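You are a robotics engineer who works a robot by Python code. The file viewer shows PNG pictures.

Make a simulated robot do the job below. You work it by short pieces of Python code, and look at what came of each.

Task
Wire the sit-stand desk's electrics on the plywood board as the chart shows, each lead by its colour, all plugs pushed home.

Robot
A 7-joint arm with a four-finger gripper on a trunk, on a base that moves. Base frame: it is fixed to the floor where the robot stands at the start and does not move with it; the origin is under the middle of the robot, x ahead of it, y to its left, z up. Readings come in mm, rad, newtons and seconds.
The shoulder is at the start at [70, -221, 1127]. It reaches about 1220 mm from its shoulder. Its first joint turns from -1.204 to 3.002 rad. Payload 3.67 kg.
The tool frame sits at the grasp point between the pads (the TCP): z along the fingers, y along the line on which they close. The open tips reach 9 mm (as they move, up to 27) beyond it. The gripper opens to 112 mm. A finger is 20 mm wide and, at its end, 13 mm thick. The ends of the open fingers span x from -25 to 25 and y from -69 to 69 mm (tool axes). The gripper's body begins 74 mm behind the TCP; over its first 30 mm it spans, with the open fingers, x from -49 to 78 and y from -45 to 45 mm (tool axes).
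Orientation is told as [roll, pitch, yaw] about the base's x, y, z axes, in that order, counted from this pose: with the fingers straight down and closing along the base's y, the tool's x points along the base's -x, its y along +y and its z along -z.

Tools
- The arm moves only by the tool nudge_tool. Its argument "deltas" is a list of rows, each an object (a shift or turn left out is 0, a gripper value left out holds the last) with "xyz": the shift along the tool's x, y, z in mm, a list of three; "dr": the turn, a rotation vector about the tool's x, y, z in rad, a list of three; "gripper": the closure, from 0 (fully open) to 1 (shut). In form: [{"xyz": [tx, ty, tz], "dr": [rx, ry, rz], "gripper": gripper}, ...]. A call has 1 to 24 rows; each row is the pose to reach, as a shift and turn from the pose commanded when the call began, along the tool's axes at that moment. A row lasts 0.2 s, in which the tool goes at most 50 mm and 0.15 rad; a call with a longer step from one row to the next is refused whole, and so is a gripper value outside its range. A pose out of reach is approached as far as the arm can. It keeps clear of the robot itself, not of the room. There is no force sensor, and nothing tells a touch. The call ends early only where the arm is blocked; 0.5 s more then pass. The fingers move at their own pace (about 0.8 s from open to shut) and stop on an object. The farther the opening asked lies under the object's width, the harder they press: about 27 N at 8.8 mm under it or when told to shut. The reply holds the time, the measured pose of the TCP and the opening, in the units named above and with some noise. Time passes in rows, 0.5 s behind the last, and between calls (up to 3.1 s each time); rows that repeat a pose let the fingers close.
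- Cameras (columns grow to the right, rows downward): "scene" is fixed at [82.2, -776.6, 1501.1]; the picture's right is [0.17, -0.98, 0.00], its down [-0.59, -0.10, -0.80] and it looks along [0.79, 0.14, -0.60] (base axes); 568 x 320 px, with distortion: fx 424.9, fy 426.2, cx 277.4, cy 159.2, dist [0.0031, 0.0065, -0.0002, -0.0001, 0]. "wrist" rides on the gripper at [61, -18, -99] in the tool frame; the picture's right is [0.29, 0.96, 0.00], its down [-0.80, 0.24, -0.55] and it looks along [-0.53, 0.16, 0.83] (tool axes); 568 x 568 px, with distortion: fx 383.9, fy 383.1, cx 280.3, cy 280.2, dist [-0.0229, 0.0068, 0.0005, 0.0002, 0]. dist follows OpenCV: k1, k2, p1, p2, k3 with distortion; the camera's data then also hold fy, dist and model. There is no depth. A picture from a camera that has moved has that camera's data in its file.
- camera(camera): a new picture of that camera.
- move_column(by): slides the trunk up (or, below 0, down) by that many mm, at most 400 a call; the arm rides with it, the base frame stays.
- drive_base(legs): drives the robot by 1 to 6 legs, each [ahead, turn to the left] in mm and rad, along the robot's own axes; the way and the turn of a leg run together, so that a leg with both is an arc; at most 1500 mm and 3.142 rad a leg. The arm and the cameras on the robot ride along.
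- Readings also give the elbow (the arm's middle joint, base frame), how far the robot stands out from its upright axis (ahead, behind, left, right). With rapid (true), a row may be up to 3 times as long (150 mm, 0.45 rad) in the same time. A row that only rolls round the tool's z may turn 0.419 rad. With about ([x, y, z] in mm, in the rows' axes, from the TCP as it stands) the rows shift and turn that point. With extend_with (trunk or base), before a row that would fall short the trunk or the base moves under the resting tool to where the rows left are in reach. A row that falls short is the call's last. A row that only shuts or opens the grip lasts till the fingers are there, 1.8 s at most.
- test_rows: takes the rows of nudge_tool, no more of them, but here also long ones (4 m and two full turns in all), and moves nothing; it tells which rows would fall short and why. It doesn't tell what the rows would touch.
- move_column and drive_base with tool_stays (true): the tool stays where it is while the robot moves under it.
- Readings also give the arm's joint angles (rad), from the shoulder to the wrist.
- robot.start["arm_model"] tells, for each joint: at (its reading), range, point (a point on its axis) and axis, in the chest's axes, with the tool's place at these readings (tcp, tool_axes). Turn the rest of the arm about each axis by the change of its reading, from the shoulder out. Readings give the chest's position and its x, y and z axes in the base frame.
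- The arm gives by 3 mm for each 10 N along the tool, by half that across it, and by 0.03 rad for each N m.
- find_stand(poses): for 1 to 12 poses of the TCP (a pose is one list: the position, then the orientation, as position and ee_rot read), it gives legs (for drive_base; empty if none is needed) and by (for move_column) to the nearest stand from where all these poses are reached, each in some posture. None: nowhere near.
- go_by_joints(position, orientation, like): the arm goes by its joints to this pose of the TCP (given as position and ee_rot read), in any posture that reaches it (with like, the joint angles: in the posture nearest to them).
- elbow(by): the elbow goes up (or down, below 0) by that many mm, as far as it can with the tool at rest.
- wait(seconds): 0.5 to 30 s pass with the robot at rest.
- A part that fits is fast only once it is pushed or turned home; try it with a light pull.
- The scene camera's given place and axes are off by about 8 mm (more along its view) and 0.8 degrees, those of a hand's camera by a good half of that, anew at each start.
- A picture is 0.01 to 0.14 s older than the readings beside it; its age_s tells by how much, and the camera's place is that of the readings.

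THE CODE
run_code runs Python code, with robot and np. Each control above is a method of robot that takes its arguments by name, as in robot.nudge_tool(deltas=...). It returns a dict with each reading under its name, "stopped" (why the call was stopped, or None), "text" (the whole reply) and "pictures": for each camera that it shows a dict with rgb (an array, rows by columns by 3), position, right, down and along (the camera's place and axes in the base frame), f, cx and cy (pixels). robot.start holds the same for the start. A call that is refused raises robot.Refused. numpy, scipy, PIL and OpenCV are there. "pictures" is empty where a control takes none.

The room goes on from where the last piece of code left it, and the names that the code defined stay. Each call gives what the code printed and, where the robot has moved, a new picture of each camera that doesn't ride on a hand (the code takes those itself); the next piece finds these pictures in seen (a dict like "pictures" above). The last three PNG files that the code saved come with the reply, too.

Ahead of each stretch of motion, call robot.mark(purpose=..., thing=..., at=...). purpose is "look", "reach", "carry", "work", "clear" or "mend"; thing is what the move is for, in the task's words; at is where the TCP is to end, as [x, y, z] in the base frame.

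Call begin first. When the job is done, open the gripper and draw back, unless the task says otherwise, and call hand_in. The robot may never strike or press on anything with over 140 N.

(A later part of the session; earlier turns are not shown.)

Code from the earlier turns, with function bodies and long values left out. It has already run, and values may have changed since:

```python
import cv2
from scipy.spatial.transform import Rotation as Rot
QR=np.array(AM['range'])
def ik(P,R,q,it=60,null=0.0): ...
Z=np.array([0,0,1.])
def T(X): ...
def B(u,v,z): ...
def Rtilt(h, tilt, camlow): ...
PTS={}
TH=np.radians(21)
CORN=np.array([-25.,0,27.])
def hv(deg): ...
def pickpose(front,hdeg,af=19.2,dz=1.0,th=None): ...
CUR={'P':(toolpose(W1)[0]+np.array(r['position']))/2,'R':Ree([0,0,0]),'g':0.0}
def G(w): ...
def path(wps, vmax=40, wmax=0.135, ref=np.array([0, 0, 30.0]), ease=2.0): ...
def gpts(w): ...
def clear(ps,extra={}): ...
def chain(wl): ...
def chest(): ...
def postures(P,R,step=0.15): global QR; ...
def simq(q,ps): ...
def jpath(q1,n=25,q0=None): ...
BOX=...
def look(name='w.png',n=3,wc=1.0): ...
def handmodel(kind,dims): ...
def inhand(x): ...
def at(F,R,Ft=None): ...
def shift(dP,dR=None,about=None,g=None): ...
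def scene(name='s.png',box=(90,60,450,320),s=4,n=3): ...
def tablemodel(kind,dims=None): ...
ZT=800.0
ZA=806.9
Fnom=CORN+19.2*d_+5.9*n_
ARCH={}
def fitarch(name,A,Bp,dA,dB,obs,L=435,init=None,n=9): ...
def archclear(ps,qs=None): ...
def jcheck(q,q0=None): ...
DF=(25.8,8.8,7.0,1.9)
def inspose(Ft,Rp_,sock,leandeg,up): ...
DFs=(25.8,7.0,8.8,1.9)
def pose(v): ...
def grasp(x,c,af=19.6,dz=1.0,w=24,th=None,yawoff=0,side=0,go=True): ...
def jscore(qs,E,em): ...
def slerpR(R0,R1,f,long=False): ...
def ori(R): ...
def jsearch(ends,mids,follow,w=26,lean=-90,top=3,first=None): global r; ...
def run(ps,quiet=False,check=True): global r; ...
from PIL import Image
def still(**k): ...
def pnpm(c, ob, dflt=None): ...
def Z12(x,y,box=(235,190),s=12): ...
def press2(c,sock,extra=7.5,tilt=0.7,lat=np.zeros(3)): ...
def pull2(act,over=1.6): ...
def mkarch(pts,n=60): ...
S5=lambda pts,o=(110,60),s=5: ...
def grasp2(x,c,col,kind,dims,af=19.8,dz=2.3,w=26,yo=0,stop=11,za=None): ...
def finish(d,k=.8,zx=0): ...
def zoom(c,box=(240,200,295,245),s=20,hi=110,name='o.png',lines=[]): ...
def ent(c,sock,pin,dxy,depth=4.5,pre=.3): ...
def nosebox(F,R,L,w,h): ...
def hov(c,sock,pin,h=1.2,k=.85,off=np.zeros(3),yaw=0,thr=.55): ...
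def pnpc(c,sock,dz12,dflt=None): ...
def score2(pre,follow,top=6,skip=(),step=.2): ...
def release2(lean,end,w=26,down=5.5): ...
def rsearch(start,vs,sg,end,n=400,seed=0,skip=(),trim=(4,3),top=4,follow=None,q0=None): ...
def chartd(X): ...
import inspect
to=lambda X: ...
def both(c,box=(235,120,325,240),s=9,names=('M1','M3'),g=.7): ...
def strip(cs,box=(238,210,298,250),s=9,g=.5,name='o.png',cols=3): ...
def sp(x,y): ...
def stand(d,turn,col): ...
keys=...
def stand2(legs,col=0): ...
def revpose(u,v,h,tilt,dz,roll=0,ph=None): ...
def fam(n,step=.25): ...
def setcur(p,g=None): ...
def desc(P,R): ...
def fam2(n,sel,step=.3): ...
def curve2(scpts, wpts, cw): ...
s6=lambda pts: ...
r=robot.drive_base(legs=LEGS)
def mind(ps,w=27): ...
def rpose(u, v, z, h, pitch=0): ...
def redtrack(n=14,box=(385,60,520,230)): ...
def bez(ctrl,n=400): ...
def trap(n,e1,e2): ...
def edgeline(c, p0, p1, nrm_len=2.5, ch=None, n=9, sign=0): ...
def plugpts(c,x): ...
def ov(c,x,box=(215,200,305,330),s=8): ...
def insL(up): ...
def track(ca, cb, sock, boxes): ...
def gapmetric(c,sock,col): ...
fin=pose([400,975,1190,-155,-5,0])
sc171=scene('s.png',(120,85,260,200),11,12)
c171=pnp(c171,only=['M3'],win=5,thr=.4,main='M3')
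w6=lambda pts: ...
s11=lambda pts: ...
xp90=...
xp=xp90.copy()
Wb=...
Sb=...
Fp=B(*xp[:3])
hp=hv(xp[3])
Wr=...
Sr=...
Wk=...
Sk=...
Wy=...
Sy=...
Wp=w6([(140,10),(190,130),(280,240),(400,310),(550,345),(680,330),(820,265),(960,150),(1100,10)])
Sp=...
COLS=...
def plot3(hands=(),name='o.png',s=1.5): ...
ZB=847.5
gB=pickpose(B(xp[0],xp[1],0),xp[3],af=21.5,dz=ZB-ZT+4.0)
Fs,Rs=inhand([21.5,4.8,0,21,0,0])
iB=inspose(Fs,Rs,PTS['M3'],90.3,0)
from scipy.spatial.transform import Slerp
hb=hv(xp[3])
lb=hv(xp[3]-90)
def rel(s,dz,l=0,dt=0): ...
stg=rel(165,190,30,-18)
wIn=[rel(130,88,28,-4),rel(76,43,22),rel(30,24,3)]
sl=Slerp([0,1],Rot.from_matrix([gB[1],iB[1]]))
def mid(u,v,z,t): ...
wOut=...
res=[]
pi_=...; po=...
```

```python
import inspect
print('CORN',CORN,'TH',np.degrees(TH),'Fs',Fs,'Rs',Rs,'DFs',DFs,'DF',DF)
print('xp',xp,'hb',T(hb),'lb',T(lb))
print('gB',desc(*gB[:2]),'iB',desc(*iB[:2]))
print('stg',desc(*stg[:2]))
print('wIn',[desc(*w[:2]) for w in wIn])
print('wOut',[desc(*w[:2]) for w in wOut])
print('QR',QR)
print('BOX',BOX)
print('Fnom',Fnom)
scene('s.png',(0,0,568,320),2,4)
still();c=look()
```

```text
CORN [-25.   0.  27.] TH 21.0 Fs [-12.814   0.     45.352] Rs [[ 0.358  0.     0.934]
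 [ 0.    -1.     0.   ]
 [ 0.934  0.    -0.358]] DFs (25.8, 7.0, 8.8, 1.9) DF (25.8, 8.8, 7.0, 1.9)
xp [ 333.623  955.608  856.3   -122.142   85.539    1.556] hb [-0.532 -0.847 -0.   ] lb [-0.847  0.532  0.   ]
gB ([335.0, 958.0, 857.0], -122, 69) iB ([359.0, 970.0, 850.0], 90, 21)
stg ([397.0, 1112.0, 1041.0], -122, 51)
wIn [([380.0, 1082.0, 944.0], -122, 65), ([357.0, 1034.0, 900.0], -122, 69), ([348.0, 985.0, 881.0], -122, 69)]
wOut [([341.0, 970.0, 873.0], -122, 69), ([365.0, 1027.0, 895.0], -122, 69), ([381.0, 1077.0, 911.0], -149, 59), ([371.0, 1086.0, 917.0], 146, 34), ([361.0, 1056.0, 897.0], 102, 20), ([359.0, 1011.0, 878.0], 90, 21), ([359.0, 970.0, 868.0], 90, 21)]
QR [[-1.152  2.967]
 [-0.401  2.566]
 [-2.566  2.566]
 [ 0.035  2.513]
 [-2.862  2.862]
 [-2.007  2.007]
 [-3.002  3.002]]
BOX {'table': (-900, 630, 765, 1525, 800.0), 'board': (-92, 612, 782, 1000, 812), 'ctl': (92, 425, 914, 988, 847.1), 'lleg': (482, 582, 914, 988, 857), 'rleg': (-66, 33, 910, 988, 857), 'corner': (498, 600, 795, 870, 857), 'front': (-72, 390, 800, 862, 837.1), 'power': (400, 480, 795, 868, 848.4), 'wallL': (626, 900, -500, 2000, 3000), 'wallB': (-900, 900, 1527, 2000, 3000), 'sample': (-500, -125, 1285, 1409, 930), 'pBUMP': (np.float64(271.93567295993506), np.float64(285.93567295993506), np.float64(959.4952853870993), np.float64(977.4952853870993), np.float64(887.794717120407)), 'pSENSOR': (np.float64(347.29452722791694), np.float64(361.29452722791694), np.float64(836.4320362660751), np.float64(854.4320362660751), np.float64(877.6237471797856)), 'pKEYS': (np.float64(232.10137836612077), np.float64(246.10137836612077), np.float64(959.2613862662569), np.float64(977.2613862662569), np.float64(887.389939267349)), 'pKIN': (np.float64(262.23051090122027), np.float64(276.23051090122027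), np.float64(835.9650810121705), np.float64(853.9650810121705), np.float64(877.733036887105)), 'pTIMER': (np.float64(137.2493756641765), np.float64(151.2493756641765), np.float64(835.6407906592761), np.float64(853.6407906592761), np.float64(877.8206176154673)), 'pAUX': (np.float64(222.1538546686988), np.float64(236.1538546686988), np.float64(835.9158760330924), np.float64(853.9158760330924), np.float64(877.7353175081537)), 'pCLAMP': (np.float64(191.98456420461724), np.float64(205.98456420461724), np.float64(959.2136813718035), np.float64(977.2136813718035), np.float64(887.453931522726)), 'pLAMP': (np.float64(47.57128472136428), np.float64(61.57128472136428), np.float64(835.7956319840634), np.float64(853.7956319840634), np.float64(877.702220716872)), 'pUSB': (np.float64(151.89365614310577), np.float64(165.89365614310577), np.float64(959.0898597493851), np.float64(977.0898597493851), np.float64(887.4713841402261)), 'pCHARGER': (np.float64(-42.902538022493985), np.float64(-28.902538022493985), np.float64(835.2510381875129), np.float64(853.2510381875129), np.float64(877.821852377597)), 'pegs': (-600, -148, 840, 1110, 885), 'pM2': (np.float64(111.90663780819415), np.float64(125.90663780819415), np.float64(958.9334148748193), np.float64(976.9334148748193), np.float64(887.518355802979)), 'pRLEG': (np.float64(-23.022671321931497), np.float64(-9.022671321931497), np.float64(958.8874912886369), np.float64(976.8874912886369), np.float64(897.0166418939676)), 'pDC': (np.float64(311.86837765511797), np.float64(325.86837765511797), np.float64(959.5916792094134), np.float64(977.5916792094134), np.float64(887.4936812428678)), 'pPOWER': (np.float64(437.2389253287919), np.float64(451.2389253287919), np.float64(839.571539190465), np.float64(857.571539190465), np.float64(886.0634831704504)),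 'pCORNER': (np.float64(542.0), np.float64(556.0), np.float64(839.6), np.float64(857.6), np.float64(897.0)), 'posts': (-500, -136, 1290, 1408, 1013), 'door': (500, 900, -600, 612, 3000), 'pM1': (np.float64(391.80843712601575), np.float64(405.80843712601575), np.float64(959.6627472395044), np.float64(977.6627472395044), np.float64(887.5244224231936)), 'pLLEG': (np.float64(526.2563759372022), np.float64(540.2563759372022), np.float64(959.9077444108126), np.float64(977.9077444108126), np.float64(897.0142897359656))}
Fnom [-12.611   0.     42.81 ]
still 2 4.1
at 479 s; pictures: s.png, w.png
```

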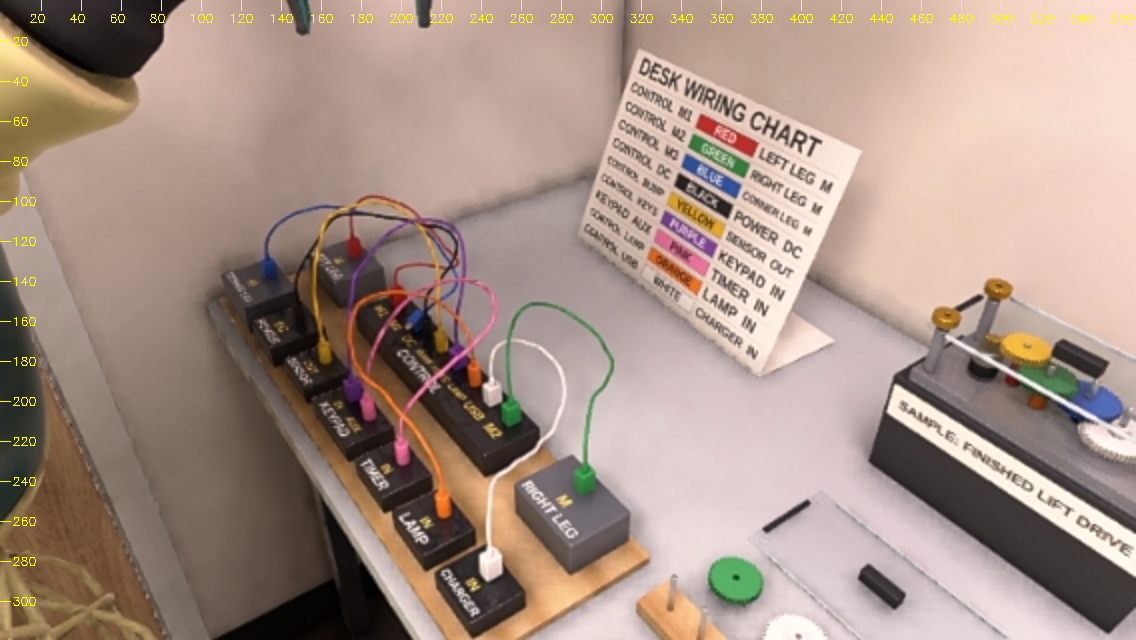

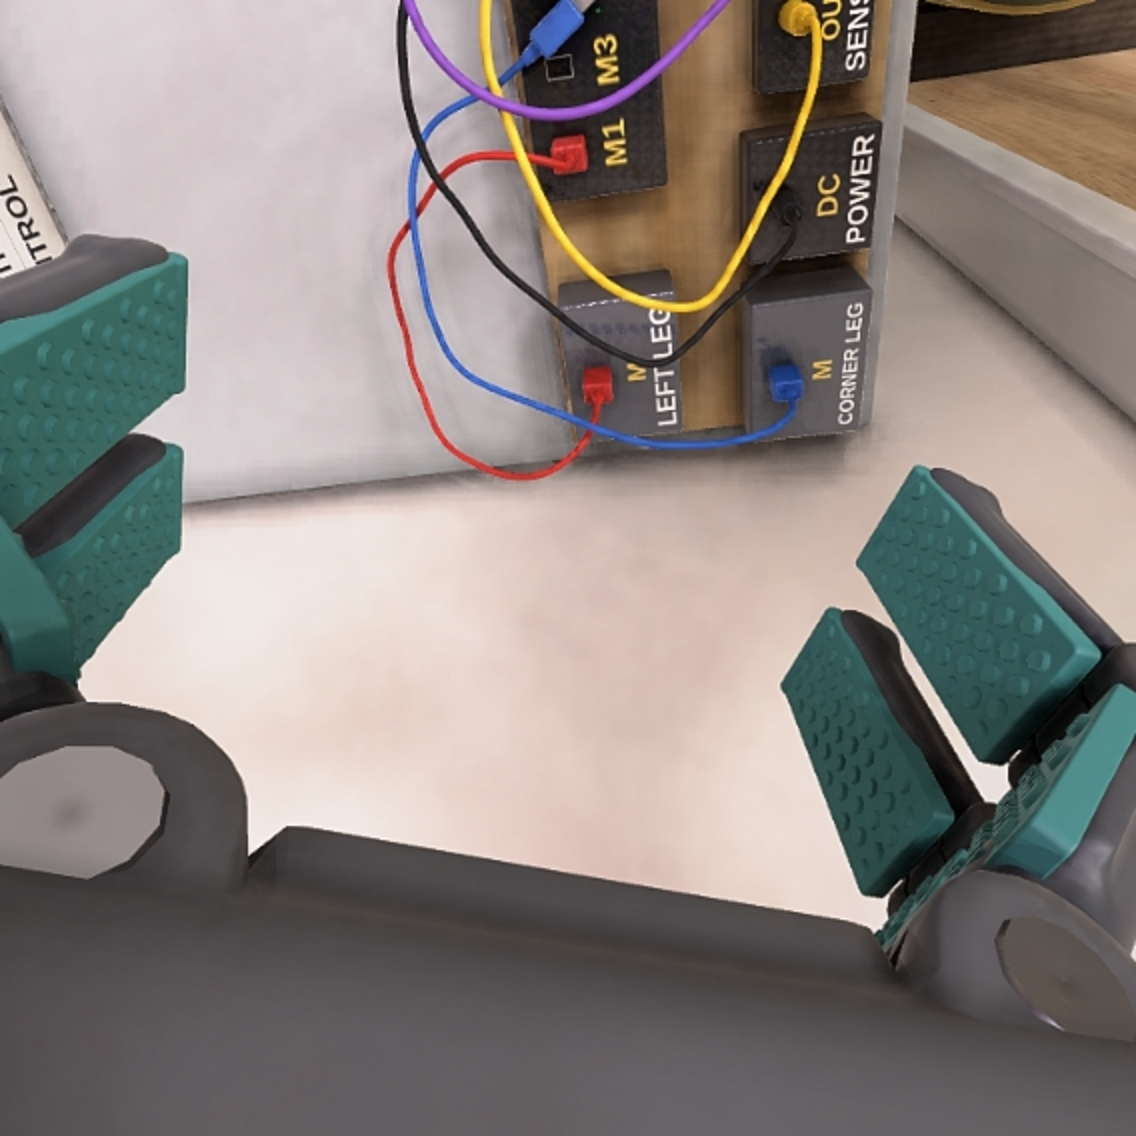

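```python
plot3([(gB[0],gB[1],G(21)),(wIn[1][0],wIn[1][1],G(21)),(wIn[0][0],wIn[0][1],G(21)),(stg[0],stg[1],G(21))],'o.png',1.2)
plot3([(iB[0],iB[1],G(14))]+[(w[0],w[1],G(14)) for w in (wOut[2],wOut[3],wOut[4])],'o2.png',1.2)
for n in ('blue','red','black','yellow','purple'):
    print(n,T(ARCH[n])[::max(1,len(ARCH[n])//12)].round().tolist())
```

```text
blue [[353.0, 986.0, 856.0], [366.0, 1020.0, 855.0], [383.0, 1048.0, 855.0], [412.0, 1062.0, 860.0], [445.0, 1065.0, 872.0], [473.0, 1059.0, 891.0], [495.0, 1043.0, 911.0], [510.0, 1016.0, 925.0], [522.0, 983.0, 933.0], [534.0, 951.0, 940.0], [543.0, 918.0, 943.0], [547.0, 884.0, 936.0], [549.0, 856.0, 915.0]]
red [[399.0, 969.0, 883.0], [390.0, 987.0, 904.0], [387.0, 1017.0, 899.0], [401.0, 1043.0, 879.0], [421.0, 1067.0, 862.0], [447.0, 1085.0, 853.0], [481.0, 1090.0, 850.0], [514.0, 1089.0, 860.0], [541.0, 1080.0, 879.0], [558.0, 1061.0, 901.0], [564.0, 1032.0, 919.0], [557.0, 1000.0, 927.0], [540.0, 975.0, 914.0]]
black [[319.0, 969.0, 883.0], [312.0, 980.0, 912.0], [308.0, 1003.0, 936.0], [322.0, 1023.0, 953.0], [352.0, 1029.0, 960.0], [387.0, 1021.0, 960.0], [417.0, 1007.0, 957.0], [445.0, 987.0, 957.0], [469.0, 963.0, 957.0], [484.0, 936.0, 950.0], [481.0, 908.0, 937.0], [463.0, 881.0, 922.0], [448.0, 856.0, 902.0]]
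yellow [[279.0, 968.0, 883.0], [285.0, 973.0, 916.0], [301.0, 982.0, 946.0], [325.0, 989.0, 969.0], [354.0, 987.0, 987.0], [386.0, 978.0, 996.0], [416.0, 962.0, 996.0], [440.0, 937.0, 987.0], [448.0, 910.0, 972.0], [434.0, 888.0, 952.0], [408.0, 870.0, 936.0], [382.0, 855.0, 921.0], [360.0, 847.0, 896.0]]
purple [[239.0, 968.0, 883.0], [242.0, 975.0, 916.0], [252.0, 989.0, 946.0], [271.0, 1005.0, 970.0], [300.0, 1015.0, 986.0], [332.0, 1010.0, 992.0], [355.0, 987.0, 988.0], [362.0, 956.0, 980.0], [354.0, 924.0, 969.0], [337.0, 897.0, 958.0], [313.0, 876.0, 944.0], [290.0, 861.0, 924.0], [273.0, 849.0, 896.0]]
at 479 s; pictures: o.png, o2.png
```

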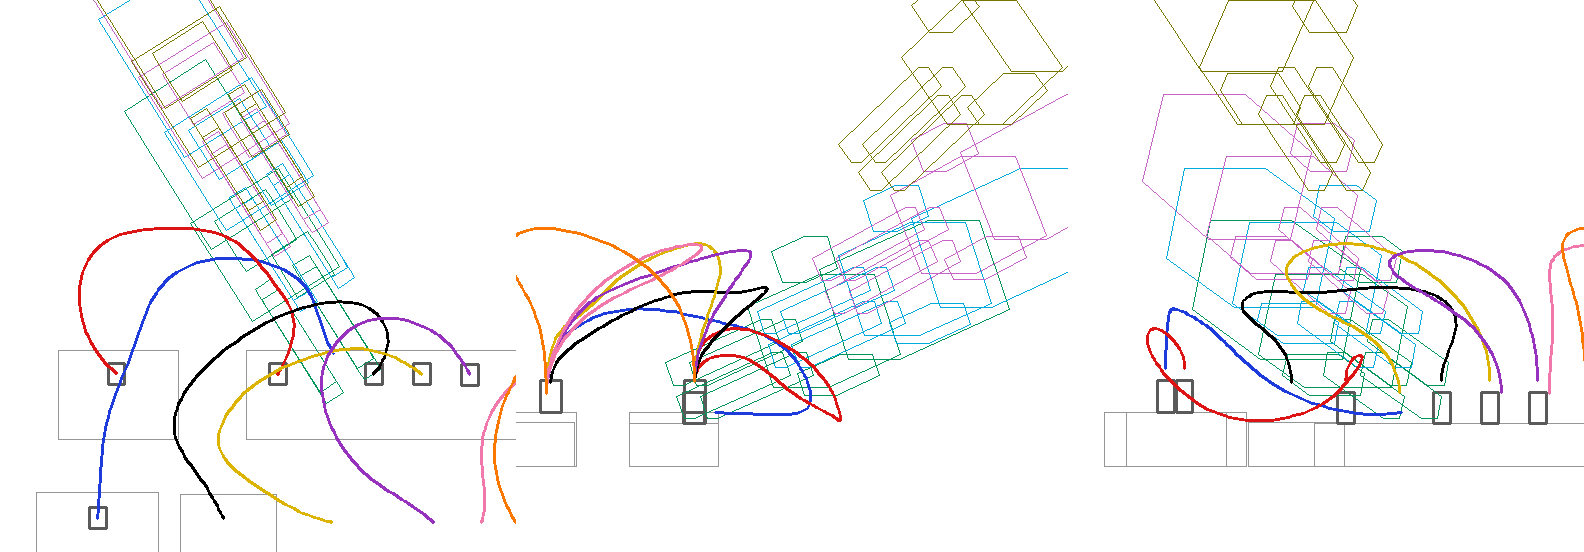

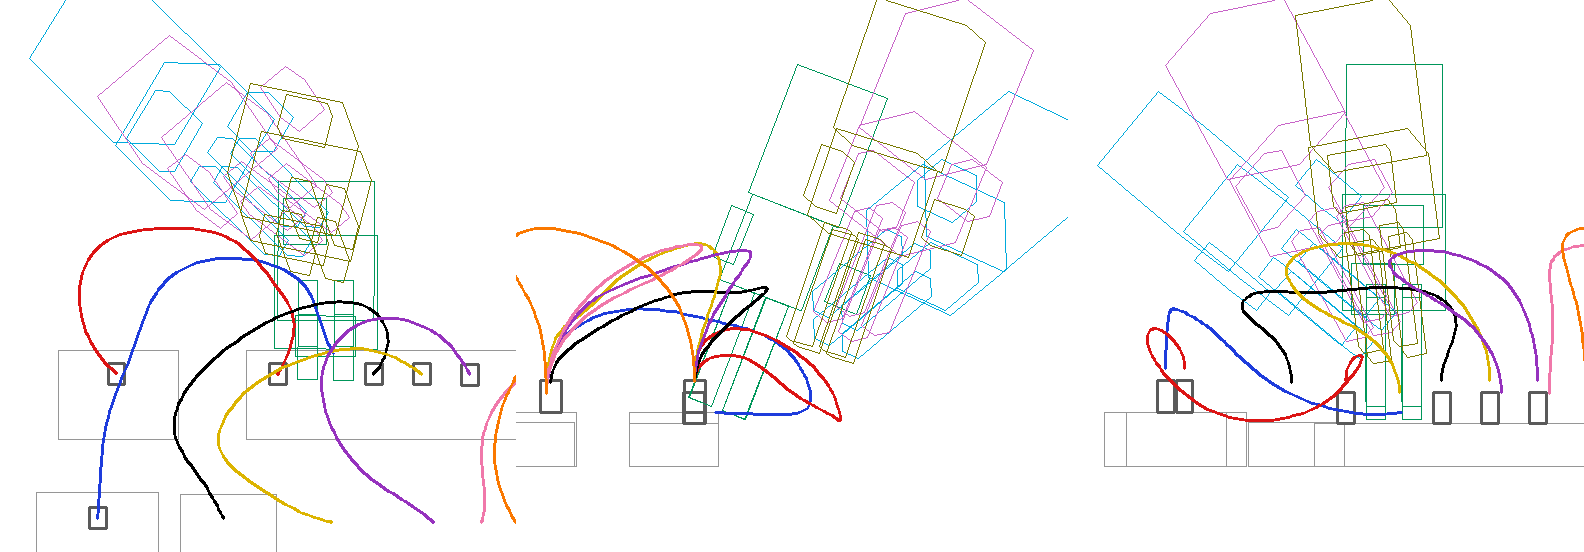

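```python
r_true=r
def simall(q0,start,wls):
    sv=dict(CUR);CUR['P'],CUR['R']=start[0].copy(),start[1].copy();CUR['g']=G(21)
    out=[];q=q0
    for w in wls:
        ps=path(w);qs,E,em=simq(q,ps);q=qs[-1];CUR['P'],CUR['R'],CUR['g']=ps[-1];out.append((ps,qs,E,em))
    CUR.update(sv);return out
def rep(o):
    for ps,qs,E,em in o:
        mg=np.minimum(qs-QR[:,0],QR[:,1]-qs).min(0)
        print('   n',len(ps),'mg',mg.round(2),'j6min %.2f err %.3f'%(np.abs(qs[:,5]).min(),em),'dq %.2f'%np.abs(np.diff(qs,axis=0)).max(),'E',E[:,0].min().round(),E[:,0].max().round(),E[:,2].min().round(),'end',qs[-1].round(2))
def startq(P,R,like):
    c_,Rb=chest();q,e=ik(Rb.T@(P-c_),Rb.T@R,np.array(like),100);return q,e
stg2=rel(150,190,30,-28)
wIn2=[rel(118,92,28,-20),rel(72,44,20,-11),rel(30,24,3,-3),rel(8,11),gB]
sl_=None
wOut2=[rel(12,16),rel(60,36,14,-8),pose([378,1072,911,-160,46]),pose([371,1086,917,146,30]),pose([361,1056,897,102,20]),wOut[5],wOut[6]]
for legs,col in [([],0),([],60),([[0,.2]],0),([[0,.2]],60),([[0,.4]],60),([[0,.5],[60,0]],60),([[0,-.2]],60)]:
    r=stand2(legs,col)
    for like in ([1.89,-.2,.11,.88,.02,-1.88,.04],[1.6,-.1,.5,1.1,-.3,-1.8,.35]):
        q,e=startq(*stg2,like);print(legs,col,'start',q.round(2),round(e,4))
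        rep(simall(q,stg2,[wIn2,wOut2]))
r=r_true
```

```text
[] 0 start [ 2.03 -0.28  0.15  1.12  0.02 -1.61  0.04] 0.0
   n 9 mg [0.95 0.09 2.42 1.01 2.84 0.22 2.91] j6min 1.61 err 0.000 dq 0.06 E 251.0 274.0 1346.0 end [ 1.68 -0.31  0.11  1.1   0.02 -1.78  0.09]
   n 29 mg [0.74 0.   1.82 0.62 1.55 0.22 0.98] j6min 0.32 err 0.000 dq 0.26 E 8.0 309.0 1351.0 end [ 1.85  0.26  0.73  1.7  -0.84 -0.87 -1.96]
[] 0 start [ 1.95 -0.04  0.56  1.12 -0.38 -1.66  0.3 ] 0.0
   n 9 mg [1.04 0.3  2.01 1.01 2.48 0.18 2.66] j6min 1.66 err 0.000 dq 0.05 E 159.0 189.0 1317.0 end [ 1.61 -0.1   0.49  1.1  -0.31 -1.81  0.34]
   n 29 mg [0.89 0.2  1.72 0.62 1.22 0.18 1.05] j6min 0.69 err 0.000 dq 0.25 E -18.0 234.0 1321.0 end [ 1.78  0.32  0.83  1.7  -0.96 -0.95 -1.88]
[] 60 start [ 1.95 -0.28  0.14  1.09  0.01 -1.56  0.04] 0.0
   n 9 mg [1.04 0.09 2.43 0.91 2.85 0.22 2.91] j6min 1.56 err 0.000 dq 0.06 E 257.0 272.0 1345.0 end [ 1.56 -0.31  0.09  0.98 -0.   -1.78  0.1 ]
   n 29 mg [0.84 0.   1.83 0.67 1.42 0.21 0.97] j6min 0.27 err 0.000 dq 0.32 E 19.0 311.0 1350.0 end [ 1.75  0.24  0.71  1.64 -0.88 -0.84 -1.96]
[] 60 start [ 1.87 -0.06  0.54  1.09 -0.4  -1.61  0.29] 0.0
   n 9 mg [1.12 0.28 2.03 0.91 2.46 0.18 2.69] j6min 1.61 err 0.000 dq 0.06 E 169.0 198.0 1320.0 end [ 1.5  -0.12  0.47  0.98 -0.34 -1.82  0.31]
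   n 29 mg [0.95 0.17 1.77 0.67 1.16 0.18 1.01] j6min 0.58 err 0.000 dq 0.29 E 3.0 247.0 1324.0 end [ 1.72  0.27  0.77  1.64 -0.96 -0.88 -1.92]
[[0, 0.2]] 0 start [ 2.1  -0.09  0.06  1.3   0.02 -1.51  0.03] 0.0001
   n 9 mg [0.89 0.28 2.5  1.19 2.82 0.33 2.94] j6min 1.51 err 0.000 dq 0.06 E 270.0 306.0 1377.0 end [ 1.73 -0.12  0.06  1.27  0.04 -1.67  0.06]
   n 29 mg [0.72 0.03 1.94 0.51 1.55 0.33 1.02] j6min 0.09 err 0.000 dq 0.29 E 20.0 363.0 1382.0 end [ 1.92  0.46  0.61  1.82 -0.86 -0.79 -1.92]
[[0, 0.2]] 0 start [ 2.02  0.18  0.47  1.3  -0.38 -1.56  0.33] 0.0
   n 9 mg [0.96 0.52 2.1  1.19 2.49 0.29 2.66] j6min 1.56 err 0.000 dq 0.06 E 163.0 206.0 1348.0 end [ 1.67  0.12  0.44  1.27 -0.29 -1.7   0.34]
   n 29 mg [0.85 0.42 1.85 0.51 1.12 0.29 1.08] j6min 0.63 err 0.000 dq 0.27 E -3.0 248.0 1353.0 end [ 1.87  0.52  0.7   1.82 -0.96 -0.86 -1.85]
[[0, 0.2]] 60 start [ 2.01 -0.1   0.06  1.27  0.01 -1.45  0.03] 0.0
   n 9 mg [0.97 0.28 2.51 1.11 2.83 0.34 2.94] j6min 1.46 err 0.000 dq 0.06 E 279.0 307.0 1378.0 end [ 1.62 -0.13  0.05  1.16  0.03 -1.66  0.07]
   n 29 mg [0.84 0.   2.34 0.56 0.54 0.33 2.27] j6min 0.02 err 0.000 dq 0.51 E 303.0 385.0 1383.0 end [ 1.98 -0.33 -0.18  1.76 -2.29  0.72 -0.11]
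[[0, 0.2]] 60 start [ 1.94  0.17  0.45  1.27 -0.39 -1.51  0.32] 0.0
   n 9 mg [1.04 0.5  2.11 1.11 2.47 0.3  2.69] j6min 1.51 err 0.000 dq 0.06 E 176.0 217.0 1353.0 end [ 1.57  0.1   0.43  1.16 -0.31 -1.69  0.31]
   n 29 mg [0.92 0.39 1.89 0.56 1.05 0.3  1.05] j6min 0.49 err 0.000 dq 0.32 E 22.0 265.0 1358.0 end [ 1.79  0.48  0.65  1.76 -0.96 -0.78 -1.88]
[[0, 0.4]] 60 start [ 2.08  0.09 -0.05  1.43  0.01 -1.36  0.01] 0.0
   n 9 mg [0.91 0.47 2.52 1.1  2.81 0.44 2.97] j6min 1.37 err 0.000 dq 0.06 E 304.0 344.0 1402.0 end [ 1.67  0.07  0.    1.31  0.05 -1.56  0.03]
   n 29 mg [0.85 0.   2.14 0.45 1.73 0.44 0.99] j6min 0.04 err 0.000 dq 0.50 E 72.0 472.0 1408.0 end [ 1.93  0.6   0.4   1.87 -0.85 -0.63 -1.95]
[[0, 0.4]] 60 start [ 2.03  0.39  0.34  1.43 -0.4  -1.43  0.34] 0.0
   n 9 mg [0.95 0.72 2.2  1.1  2.46 0.41 2.67] j6min 1.43 err 0.000 dq 0.06 E 186.0 242.0 1378.0 end [ 1.62  0.32  0.37  1.31 -0.29 -1.59  0.3 ]
   n 29 mg [0.86 0.6  2.05 0.45 0.91 0.4  1.06] j6min 0.35 err 0.000 dq 0.41 E 46.0 288.0 1384.0 end [ 1.89  0.67  0.49  1.87 -0.96 -0.69 -1.87]
[[0, 0.5], [60, 0]] 60 start [ 2.17  0.22 -0.16  1.63 -0.02 -1.24 -0.04] 0.0
   n 9 mg [0.82 0.61 2.41 0.9  2.84 0.58 2.96] j6min 1.24 err 0.000 dq 0.07 E 351.0 403.0 1426.0 end [ 1.72  0.21 -0.06  1.5   0.02 -1.41 -0.03]
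   n 29 mg [0.81 0.   2.1  0.3  1.5  0.58 1.07] j6min 0.08 err 0.000 dq 0.41 E 73.0 578.0 1433.0 end [ 2.01  0.83  0.28  2.01 -1.04 -0.6  -1.85]
[[0, 0.5], [60, 0]] 60 start [ 2.16  0.56  0.2   1.63 -0.46 -1.33  0.34] 0.0
   n 9 mg [0.83 0.89 2.28 0.9  2.4  0.53 2.67] j6min 1.33 err 0.000 dq 0.07 E 207.0 282.0 1405.0 end [ 1.68  0.49  0.28  1.5  -0.33 -1.46  0.28]
   n 29 mg [0.8  0.39 2.17 0.3  0.66 0.53 2.44] j6min 0.07 err 0.000 dq 0.34 E 270.0 458.0 1411.0 end [ 1.99  0.   -0.35  2.01 -2.09  0.6  -0.46]
[[0, -0.2]] 60 start [ 1.84 -0.4   0.35  0.86 -0.18 -1.69  0.13] 0.0
   n 9 mg [1.15 0.   2.22 0.66 2.58 0.05 2.77] j6min 1.70 err 0.000 dq 0.07 E 205.0 209.0 1287.0 end [ 1.43 -0.39  0.34  0.75 -0.28 -1.94  0.23]
   n 29 mg [1.04 0.   1.64 0.6  1.18 0.05 0.99] j6min 0.74 err 0.000 dq 0.24 E -19.0 217.0 1291.0 end [ 1.63  0.09  0.91  1.51 -1.02 -1.01 -1.94]
[[0, -0.2]] 60 start [ 1.78 -0.29  0.6   0.86 -0.43 -1.73  0.26] 0.0001
   n 9 mg [1.2  0.05 1.97 0.66 2.41 0.03 2.71] j6min 1.74 err 0.000 dq 0.06 E 169.0 189.0 1276.0 end [ 1.4  -0.34  0.49  0.75 -0.41 -1.96  0.29]
   n 29 mg [1.04 0.   1.64 0.6  1.18 0.03 0.99] j6min 0.74 err 0.000 dq 0.24 E -19.0 217.0 1280.0 end [ 1.63  0.09  0.91  1.51 -1.02 -1.01 -1.94]
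at 479 s; pictures: none, as the robot has not moved
```

```python
print('stg2',desc(*stg2))
for cand in [rel(150,190,30,-28),rel(140,230,30,-32),rel(130,260,20,-35)]:
    q,e=startq(*cand,[1.6,-.1,.5,1.1,-.3,-1.8,.35]);print(desc(*cand),q.round(2),e)
    CUR['g']=0;jcheck(q)
    jp,E=jpath(q);tips=np.array([T(p) for p,R,g in jp]);a,b=tips[0],tips[-1];dd=(b-a)/np.linalg.norm(b-a)
    dev=np.linalg.norm((tips-a)-np.clip(((tips-a)@dd),0,np.linalg.norm(b-a))[:,None]*dd,axis=1);print('dev',dev.max().round(),'zmin',tips[:,2].min().round(),'ends',a.round(),b.round())
    print([desc(p,R) for p,R,g in jp[::3]])
```

```text
stg2 ([389.0, 1100.0, 1038.0], -122, 41)
([389.0, 1100.0, 1038.0], -122, 41) [ 1.95 -0.04  0.56  1.12 -0.38 -1.66  0.3 ] 4.5399911612778814e-07
rows 25 clear {'wallL': (-58.1, 12)}
arches {}
tip [[408.0, 977.0, 1209.0], [527.0, 1105.0, 1219.0], [616.0, 1160.0, 1245.0], [665.0, 1140.0, 1232.0], [647.0, 1091.0, 1161.0], [547.0, 1074.0, 1070.0], [399.0, 1117.0, 1041.0]] elbow u -94.0 157.0
dev 264.0 zmin 1075.0 ends [ 383.  966. 1234.] [ 399. 1116. 1078.]
[([398.0, 973.0, 1192.0], -155, 5), ([497.0, 1076.0, 1193.0], -140, 27), ([580.0, 1141.0, 1215.0], -138, 46), ([643.0, 1156.0, 1230.0], -145, 59), ([675.0, 1131.0, 1217.0], -157, 63), ([665.0, 1089.0, 1169.0], -160, 59), ([606.0, 1059.0, 1102.0], -146, 48), ([505.0, 1063.0, 1046.0], -129, 38), ([389.0, 1100.0, 1038.0], -122, 41)]
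([384.0, 1092.0, 1076.0], -122, 37) [ 2.04 -0.01  0.58  1.24 -0.38 -1.59  0.33] 1.8296827971134706e-06
rows 25 clear {'wallL': (-51.2, 12)}
arches {}
tip [[408.0, 977.0, 1209.0], [522.0, 1098.0, 1226.0], [610.0, 1147.0, 1261.0], [657.0, 1124.0, 1257.0], [640.0, 1076.0, 1194.0], [542.0, 1062.0, 1109.0], [394.0, 1108.0, 1081.0]] elbow u -94.0 136.0
dev 259.0 zmin 1114.0 ends [ 383.  966. 1234.] [ 392. 1105. 1118.]
[([398.0, 973.0, 1192.0], -155, 5), ([494.0, 1071.0, 1199.0], -141, 27), ([575.0, 1131.0, 1226.0], -138, 46), ([636.0, 1142.0, 1247.0], -146, 59), ([667.0, 1116.0, 1241.0], -157, 63), ([658.0, 1074.0, 1200.0], -160, 58), ([600.0, 1046.0, 1137.0], -147, 47), ([501.0, 1051.0, 1084.0], -130, 36), ([384.0, 1092.0, 1076.0], -122, 37)]
([387.0, 1078.0, 1105.0], -122, 34) [ 2.12  0.    0.59  1.32 -0.38 -1.54  0.35] 4.118915639712742e-06
rows 25 clear {'wallL': (-48.9, 12)}
arches {}
tip [[408.0, 977.0, 1209.0], [520.0, 1093.0, 1232.0], [607.0, 1135.0, 1272.0], [655.0, 1109.0, 1275.0], [638.0, 1060.0, 1218.0], [544.0, 1046.0, 1138.0], [397.0, 1095.0, 1111.0]] elbow u -94.0 124.0
dev 254.0 zmin 1144.0 ends [ 383.  966. 1234.] [ 394. 1090. 1148.]
[([398.0, 973.0, 1192.0], -155, 5), ([492.0, 1067.0, 1203.0], -141, 27), ([572.0, 1122.0, 1234.0], -138, 46), ([633.0, 1130.0, 1261.0], -146, 58), ([665.0, 1101.0, 1259.0], -157, 63), ([656.0, 1058.0, 1223.0], -160, 58), ([600.0, 1030.0, 1164.0], -147, 47), ([503.0, 1036.0, 1113.0], -131, 34), ([387.0, 1078.0, 1105.0], -122, 34)]
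at 479 s; pictures: none, as the robot has not moved
```

```python
c_,Rb_=chest();q0=np.array(r['joint angles'])
gp0=gpts(112)
def jeval(qm,qa=q0,n=13):
    jp,E=jpath(qm,n,qa);tips=np.array([T(p) for p,R,g in jp]);a,b=tips[0],tips[-1];L=np.linalg.norm(b-a)+1e-6;dd=(b-a)/L
    dev=np.linalg.norm((tips-a)-np.clip(((tips-a)@dd),0,L)[:,None]*dd,axis=1).max()
    X=np.vstack([T(p+gp0@R.T) for p,R,g in jp])
    tt=np.clip(((X[:,1]-1298)*110+(X[:,2]-ZT)*278)/(110**2+278**2),0,1)
    dch=np.sqrt((X[:,1]-1298-110*tt)**2+(X[:,2]-ZT-278*tt)**2+np.maximum(0,np.maximum(44-X[:,0],X[:,0]-470))**2).min()
    ln=np.linalg.norm(np.diff(tips,axis=0),axis=1).sum();rot=sum(Rot.from_matrix(jp[i][1].T@jp[i+1][1]).magnitude() for i in range(n-1))
    sink=min(a[2],b[2])-tips[:,2].min()
    return dict(dev=dev,umax=X[:,0].max(),zmin=X[:,2].min(),chart=dch,ln=ln,rot=rot,sink=sink,Eu=(E[:,0].min(),E[:,0].max()),Ev=E[:,1].min(),end=jp[-1])
qS,_=startq(*stg2,[1.6,-.1,.5,1.1,-.3,-1.8,.35])
def cost(qm):
    if np.any(qm<QR[:,0]+.15) or np.any(qm>QR[:,1]-.15) or qm[5]>-.45:return 1e4
    a=jeval(qm);P,R,g=a['end'];d2=np.linalg.norm(P-stg2[0]);r2=Rot.from_matrix(R.T@stg2[1]).magnitude()
    return (a['ln']+d2)/40+(a['rot']+r2)/.135*.6+max(0,a['dev']-140)/3+max(0,a['umax']-540)/3+max(0,1090-a['zmin'])/3+max(0,100-a['chart'])/3+max(0,a['sink']-20)/2+max(0,-150-a['Eu'][0])/10+6*np.abs(qm-qS)[[2,4]].sum()
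rg=np.random.default_rng(1);best=[]
m=np.array([2.3,.2,.7,1.9,0,-.7,0.]);sg=np.array([.3,.3,.3,.3,.5,.3,.5])
for it in range(14):
    S=m+sg*rg.normal(size=(90,7));cs=np.array([cost(s) for s in S]);i=np.argsort(cs)[:14];m=S[i].mean(0);sg=.6*S[i].std(0)*1.3+.4*sg
qm=S[i[0]];print(cs[i[0]],qm.round(2));a=jeval(qm,n=25);print({k:np.round(v,1) for k,v in a.items() if k!='end'},desc(*a['end'][:2]))
jp,E=jpath(qm);print([desc(p,R) for p,R,g in jp[::3]]);print(E[::4].round())
```

```text
26.467391041803666 [ 2.43  0.28  0.43  1.92  0.16 -0.47 -0.49]
{'dev': np.float64(132.0), 'umax': np.float64(538.4), 'zmin': np.float64(1109.7), 'chart': np.float64(267.7), 'ln': np.float64(305.4), 'rot': np.float64(1.6), 'sink': np.float64(0.0), 'Eu': array([-93.7, -45.4]), 'Ev': np.float64(889.0)} ([391.0, 1067.0, 1137.0], -139, 33)
[([398.0, 973.0, 1192.0], -155, 5), ([430.0, 1039.0, 1188.0], -144, 19), ([459.0, 1090.0, 1196.0], -137, 31), ([482.0, 1120.0, 1209.0], -135, 41), ([498.0, 1130.0, 1216.0], -138, 48), ([502.0, 1123.0, 1213.0], -142, 50), ([488.0, 1105.0, 1196.0], -145, 48), ([452.0, 1085.0, 1169.0], -144, 42), ([391.0, 1067.0, 1137.0], -139, 33)]
[[ -94.  951. 1599.]
 [ -84.  943. 1614.]
 [ -75.  934. 1629.]
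 [ -67.  924. 1644.]
 [ -59.  913. 1659.]
 [ -52.  902. 1673.]
 [ -45.  889. 1687.]]
at 479 s; pictures: none, as the robot has not moved
```

```python
Pm,Rm=a['end'][:2]
def g21(w,o=21):return (w[0],w[1],G(o))
sv=dict(CUR)
CUR['P'],CUR['R'],CUR['g']=Pm.copy(),Rm.copy(),0
wA=[g21(rel(142,190,30,-30),55),g21(rel(120,100,28,-22)),g21(rel(74,46,20,-11))]
wB=[g21(rel(30,24,3,-3))];wC=[g21(rel(8,11))];wD=[g21(gB)]
q=qm
for w in (wA,wB,wC,wD,[g21(x,14) for x in wOut2]):
    ps=path(w);qs,E,em=simq(q,ps);q=qs[-1];CUR['P'],CUR['R'],CUR['g']=ps[-1]
    clear(ps);archclear(ps,qs);rep([(ps,qs,E,em)])
CUR.update(sv)
plot3([wA[1],wA[2],wB[0]],'o.png',1.2)
```

```text
rows 15 clear {}
arches {'black': (8, 13, 'fingers'), 'blue': (43, 14, 'fingers'), 'red': (7, 14, 'fingers')}
   n 15 mg [0.54 0.09 2.15 0.61 2.7  0.28 2.54] j6min 0.50 err 0.000 dq 0.13 E -33.0 272.0 1389.0 end [ 1.77 -0.31  0.08  1.04  0.03 -1.73  0.05]
rows 3 clear {'ctl': (29.3, 2), 'pDC': (29.6, 2), 'pM1': (17.4, 2)}
arches {'yellow': (37, 2, 'fingers'), 'black': (8, 0, 'fingers'), 'blue': (19, 2, 'fingers'), 'red': (-13, 2, 'fingers')}
   n 3 mg [1.21 0.07 2.48 1.01 2.82 0.22 2.93] j6min 1.74 err 0.000 dq 0.04 E 274.0 279.0 1363.0 end [ 1.71 -0.33  0.08  1.07  0.04 -1.79  0.07]
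rows 2 clear {'ctl': (15.4, 1), 'pBUMP': (39.7, 1), 'pDC': (8.8, 1), 'pM1': (14.1, 1)}
arches {'yellow': (31, 1, 'fingers'), 'black': (4, 1, 'fingers'), 'blue': (8, 1, 'fingers'), 'red': (-17, 1, 'fingers')}
   n 2 mg [1.26 0.07 2.48 1.04 2.82 0.21 2.93] j6min 1.79 err 0.000 dq 0.01 E 280.0 280.0 1351.0 end [ 1.69 -0.33  0.08  1.09  0.04 -1.8   0.07]
rows 1 clear {'board': (39.5, 0), 'ctl': (4.4, 0), 'pBUMP': (32.6, 0), 'pDC': (1.2, 0), 'pM1': (12.6, 0)}
arches {'yellow': (29, 0, 'fingers'), 'black': (0, 0, 'fingers'), 'blue': (1, 0, 'fingers'), 'red': (-19, 0, 'fingers')}
Traceback (most recent call last):
  File "code305", line 10, in <module>
    clear(ps);archclear(ps,qs);rep([(ps,qs,E,em)])
                               ~~~^^^^^^^^^^^^^^^^
  File "code302", line 12, in rep
    print('   n',len(ps),'mg',mg.round(2),'j6min %.2f err %.3f'%(np.abs(qs[:,5]).min(),em),'dq %.2f'%np.abs(np.diff(qs,axis=0)).max(),'E',E[:,0].min().round(),E[:,0].max().round(),E[:,2].min().round(),'end',qs[-1].round(2))
                                                                                                     ~~~~~~~~~~~~~~~~~~~~~~~~~~~~~~^^
ValueError: zero-size array to reduction operation maximum which has no identity
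at 479 s; pictures: none, as the robot has not moved
```

```python
CUR.update(sv);print(desc(CUR['P'],CUR['R']),CUR['g'],T(np.array(r['position'])-CUR['P']))
def rep(o):
    for ps,qs,E,em in o:
        mg=np.minimum(qs-QR[:,0],QR[:,1]-qs).min(0)
        print('   n',len(ps),'mg',mg.round(2),'j6min %.2f err %.3f'%(np.abs(qs[:,5]).min(),em),'dq %.2f'%(np.abs(np.diff(qs,axis=0)).max() if len(qs)>1 else 0),'E',E[:,0].min().round(),E[:,0].max().round(),E[:,2].min().round(),'end',qs[-1].round(2))
def endq(qm,P,R):
    ps=[];W=[(P,R)]+[w[:2] for w in wA]+[gB]
    for A_,B_ in zip(W[:-1],W[1:]):
        for t in (.34,.67,1):
            ps.append((A_[0]+t*(B_[0]-A_[0]),A_[1]@Rot.from_rotvec(t*Rot.from_matrix(A_[1].T@B_[1]).as_rotvec()).as_matrix(),0))
    return simq(qm,ps)[0][-1]
def cost2(qm):
    if np.any(qm<QR[:,0]+.15) or np.any(qm>QR[:,1]-.15) or qm[5]>-.5:return 1e4
    a=jeval(qm);P,R,g=a['end'];d2=np.linalg.norm(P-stg2[0]);r2=Rot.from_matrix(R.T@stg2[1]).magnitude();qe=endq(qm,P,R)
    return (a['ln']+d2)/40+(a['rot']+r2)/.135*.6+max(0,a['dev']-140)/3+max(0,a['umax']-540)/3+max(0,1090-a['zmin'])/3+max(0,100-a['chart'])/3+max(0,a['sink']-20)/2+max(0,-170-a['Eu'][0])/10+25*abs(qe[2]-.5)+10*abs(qe[5]+1.8)
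m=np.array([2.43,.4,.7,1.9,-.3,-.6,-.2]);sg=np.array([.2,.2,.2,.2,.4,.15,.4])
for it in range(12):
    S=m+sg*rg.normal(size=(70,7));cs=np.array([cost2(s) for s in S]);i=np.argsort(cs)[:12];m=S[i].mean(0);sg=.6*S[i].std(0)*1.3+.4*sg
qm=S[i[0]];print(cs[i[0]],qm.round(2));a=jeval(qm,n=25);print({k:np.round(v,1) for k,v in a.items() if k!='end'},desc(*a['end'][:2]))
Pm,Rm=a['end'][:2]
jp,E=jpath(qm);print([desc(p,R) for p,R,g in jp[::3]]);print(E[::6].round())
sv=dict(CUR)
try:
    CUR['P'],CUR['R'],CUR['g']=Pm.copy(),Rm.copy(),0;q=qm
    for w in (wA,wB,wC,wD,[g21(x,14) for x in wOut2]):
        ps=path(w);qs,E,em=simq(q,ps);q=qs[-1];CUR['P'],CUR['R'],CUR['g']=ps[-1]
        clear(ps);archclear(ps,qs);rep([(ps,qs,E,em)])
finally: CUR.update(sv)
plot3([wA[1],wA[2],wB[0]],'o.png',1.2)
```

```text
([400.0, 975.0, 1190.0], -155, 5) 0 [-1.31  -3.779  0.552]
29.40071333906611 [ 2.44  0.39  0.49  2.09 -0.32 -0.64  0.62]
{'dev': np.float64(134.3), 'umax': np.float64(537.7), 'zmin': np.float64(1092.1), 'chart': np.float64(306.7), 'ln': np.float64(409.2), 'rot': np.float64(2.3), 'sink': np.float64(0.0), 'Eu': array([-102.9,  -93.7]), 'Ev': np.float64(887.7)} ([296.0, 967.0, 1102.0], -96, 24)
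[([398.0, 973.0, 1192.0], -155, 5), ([432.0, 1043.0, 1195.0], -139, 22), ([464.0, 1086.0, 1212.0], -130, 36), ([489.0, 1099.0, 1230.0], -128, 47), ([503.0, 1083.0, 1234.0], -130, 53), ([496.0, 1050.0, 1220.0], -129, 53), ([461.0, 1011.0, 1186.0], -120, 47), ([394.0, 980.0, 1142.0], -106, 37), ([296.0, 967.0, 1102.0], -96, 24)]
[[ -94.  951. 1599.]
 [ -94.  937. 1620.]
 [ -96.  922. 1641.]
 [ -99.  906. 1661.]
 [-103.  888. 1680.]]
rows 13 clear {}
arches {'black': (8, 11, 'fingers'), 'blue': (43, 12, 'fingers'), 'red': (7, 12, 'fingers')}
   n 13 mg [0.54 0.31 1.99 0.46 2.48 0.24 2.39] j6min 0.68 err 0.000 dq 0.16 E -95.0 183.0 1362.0 end [ 1.7  -0.09  0.5   1.04 -0.35 -1.77  0.3 ]
rows 3 clear {'ctl': (29.3, 2), 'pDC': (29.6, 2), 'pM1': (17.4, 2)}
arches {'yellow': (37, 2, 'fingers'), 'black': (8, 0, 'fingers'), 'blue': (19, 2, 'fingers'), 'red': (-13, 2, 'fingers')}
   n 3 mg [1.28 0.3  2.06 1.01 2.52 0.18 2.67] j6min 1.78 err 0.000 dq 0.03 E 185.0 189.0 1334.0 end [ 1.64 -0.1   0.5   1.07 -0.32 -1.82  0.33]
rows 2 clear {'ctl': (15.4, 1), 'pBUMP': (39.7, 1), 'pDC': (8.8, 1), 'pM1': (14.1, 1)}
arches {'yellow': (31, 1, 'fingers'), 'black': (4, 1, 'fingers'), 'blue': (8, 1, 'fingers'), 'red': (-17, 1, 'fingers')}
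   n 2 mg [1.33 0.3  2.07 1.04 2.55 0.18 2.66] j6min 1.83 err 0.000 dq 0.01 E 189.0 189.0 1322.0 end [ 1.62 -0.1   0.49  1.09 -0.31 -1.83  0.34]
rows 1 clear {'board': (39.5, 0), 'ctl': (4.4, 0), 'pBUMP': (32.6, 0), 'pDC': (1.2, 0), 'pM1': (12.6, 0)}
arches {'yellow': (29, 0, 'fingers'), 'black': (0, 0, 'fingers'), 'blue': (1, 0, 'fingers'), 'red': (-19, 0, 'fingers')}
   n 1 mg [1.36 0.3  2.08 1.07 2.55 0.2  2.66] j6min 1.81 err 0.000 dq 0.00 E 187.0 187.0 1318.0 end [ 1.61 -0.1   0.49  1.1  -0.31 -1.81  0.34]
rows 29 clear {'ctl': (12.8, 0), 'wallL': (29.6, 8), 'pBUMP': (39.3, 0), 'pDC': (4.6, 0), 'pM1': (12.9, 28)}
arches {'yellow': (2, 28, 'body'), 'purple': (-13, 28, 'body'), 'black': (-16, 27, 'fingers'), 'blue': (7, 0, 'fingers'), 'red': (-17, 0, 'fingers')}
   n 29 mg [0.89 0.2  1.72 0.62 1.22 0.18 1.05] j6min 0.69 err 0.000 dq 0.25 E -18.0 234.0 1322.0 end [ 1.78  0.32  0.83  1.7  -0.96 -0.95 -1.88]
at 479 s; pictures: o.png
```

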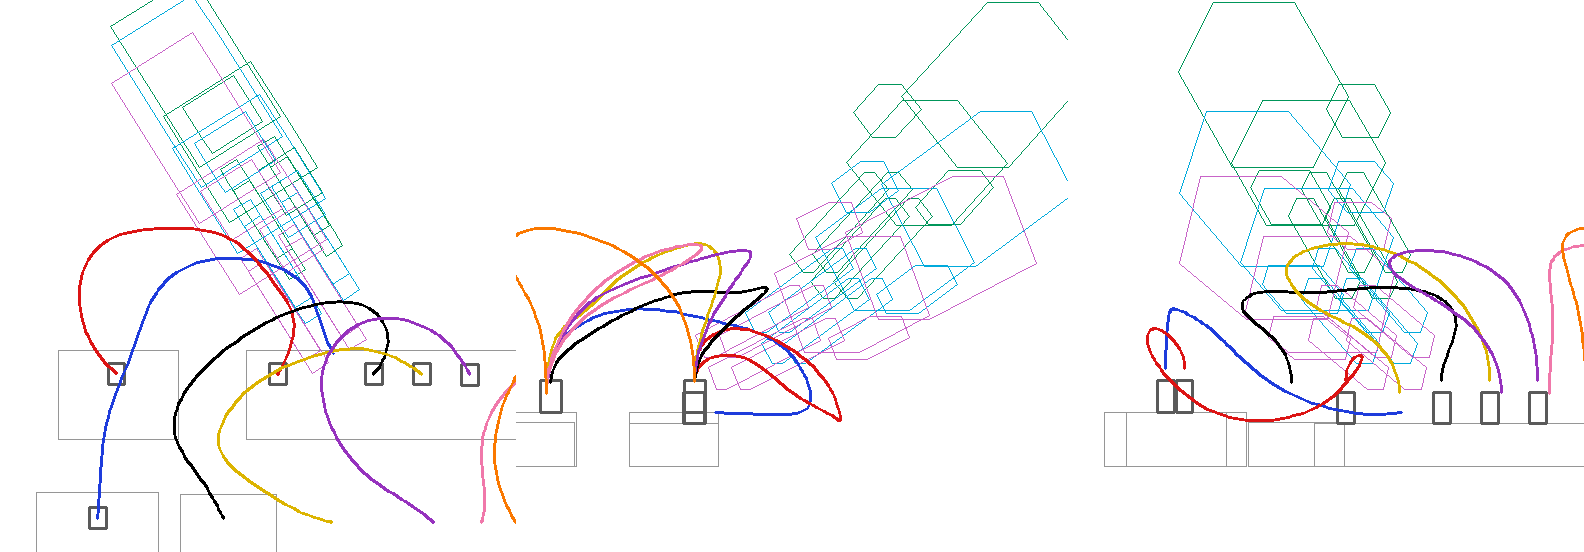

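```python
def cost3(qm):
    if np.any(qm<QR[:,0]+.15) or np.any(qm>QR[:,1]-.15) or qm[5]>-.5:return 1e4
    a=jeval(qm);P,R,g=a['end'];d2=np.linalg.norm(P-stg2[0]);r2=Rot.from_matrix(R.T@stg2[1]).magnitude();qe=endq(qm,P,R)
    return (a['ln']+d2)/20+(a['rot']+r2)/.135*.6+max(0,a['dev']-150)/3+max(0,a['umax']-548)/3+max(0,1085-a['zmin'])/3+max(0,100-a['chart'])/3+max(0,a['sink']-20)/2+max(0,-190-a['Eu'][0])/10+60*max(0,.36-qe[2])+10*abs(qe[5]+1.8)
m=np.array([2.4,.4,.65,1.95,-.1,-.55,-.2]);sg=np.array([.2,.2,.25,.2,.4,.12,.4])
for it in range(16):
    S=m+sg*rg.normal(size=(70,7));cs=np.array([cost3(s) for s in S]);i=np.argsort(cs)[:12];m=S[i].mean(0);sg=.6*S[i].std(0)*1.3+.4*sg
qm=S[i[0]];print(cs[i[0]],qm.round(2));a=jeval(qm,n=25);print({k:np.round(v,1) for k,v in a.items() if k!='end'},desc(*a['end'][:2]))
Pm,Rm=a['end'][:2]
jp,E=jpath(qm);print([desc(p,R) for p,R,g in jp[::3]]);print(E[::6].round())
sv=dict(CUR)
try:
    CUR['P'],CUR['R'],CUR['g']=Pm.copy(),Rm.copy(),0;q=qm
    for w in (wA,wB+wC+wD,[g21(x,14) for x in wOut2]):
        ps=path(w);qs,E,em=simq(q,ps);q=qs[-1];CUR['P'],CUR['R'],CUR['g']=ps[-1]
        clear(ps);archclear(ps,qs);rep([(ps,qs,E,em)])
finally: CUR.update(sv)
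jcheck(qm)
```

```text
37.65792423676651 [ 2.31  0.35  0.5   1.86  0.23 -0.62  0.61]
{'dev': np.float64(142.0), 'umax': np.float64(544.2), 'zmin': np.float64(1090.5), 'chart': np.float64(267.7), 'ln': np.float64(324.4), 'rot': np.float64(2.5), 'sink': np.float64(0.0), 'Eu': array([-93.7, -71.2]), 'Ev': np.float64(929.6)} ([394.0, 1051.0, 1114.0], -59, 42)
[([398.0, 973.0, 1192.0], -155, 5), ([434.0, 1042.0, 1187.0], -136, 19), ([464.0, 1095.0, 1193.0], -123, 32), ([488.0, 1127.0, 1203.0], -116, 42), ([504.0, 1137.0, 1208.0], -110, 50), ([508.0, 1128.0, 1201.0], -101, 53), ([494.0, 1106.0, 1181.0], -83, 53), ([457.0, 1078.0, 1150.0], -67, 49), ([394.0, 1051.0, 1114.0], -59, 42)]
[[ -94.  951. 1599.]
 [ -87.  947. 1608.]
 [ -81.  942. 1617.]
 [ -76.  936. 1627.]
 [ -71.  930. 1636.]]
rows 15 clear {}
arches {'black': (7, 13, 'fingers'), 'blue': (43, 14, 'fingers'), 'red': (7, 14, 'fingers')}
   n 15 mg [0.67 0.25 2.07 0.68 2.59 0.26 2.4 ] j6min 0.66 err 0.000 dq 0.14 E -63.0 207.0 1375.0 end [ 1.73 -0.15  0.39  1.04 -0.25 -1.75  0.23]
rows 5 clear {'board': (39.5, 4), 'ctl': (4.4, 4), 'pBUMP': (32.6, 4), 'pDC': (1.2, 4), 'pM1': (12.6, 4)}
arches {'yellow': (29, 4, 'fingers'), 'black': (0, 4, 'fingers'), 'blue': (1, 4, 'fingers'), 'red': (-19, 4, 'fingers')}
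   n 5 mg [1.25 0.24 2.18 1.01 2.62 0.2  2.74] j6min 1.75 err 0.000 dq 0.03 E 208.0 214.0 1330.0 end [ 1.64 -0.16  0.38  1.1  -0.22 -1.79  0.27]
rows 29 clear {'ctl': (12.8, 0), 'wallL': (29.6, 8), 'pBUMP': (39.3, 0), 'pDC': (4.6, 0), 'pM1': (12.9, 28)}
arches {'yellow': (2, 28, 'body'), 'purple': (-13, 28, 'body'), 'black': (-16, 27, 'fingers'), 'blue': (7, 0, 'fingers'), 'red': (-17, 0, 'fingers')}
   n 29 mg [0.83 0.13 1.77 0.62 1.3  0.2  1.02] j6min 0.57 err 0.000 dq 0.27 E -7.0 259.0 1334.0 end [ 1.81  0.29  0.78  1.7  -0.91 -0.91 -1.92]
rows 25 clear {}
arches {}
tip [[408.0, 977.0, 1209.0], [447.0, 1066.0, 1208.0], [475.0, 1123.0, 1219.0], [493.0, 1143.0, 1223.0], [492.0, 1132.0, 1207.0], [459.0, 1100.0, 1169.0], [382.0, 1066.0, 1120.0]] elbow u -94.0 -71.0
at 479 s; pictures: none, as the robot has not moved
```

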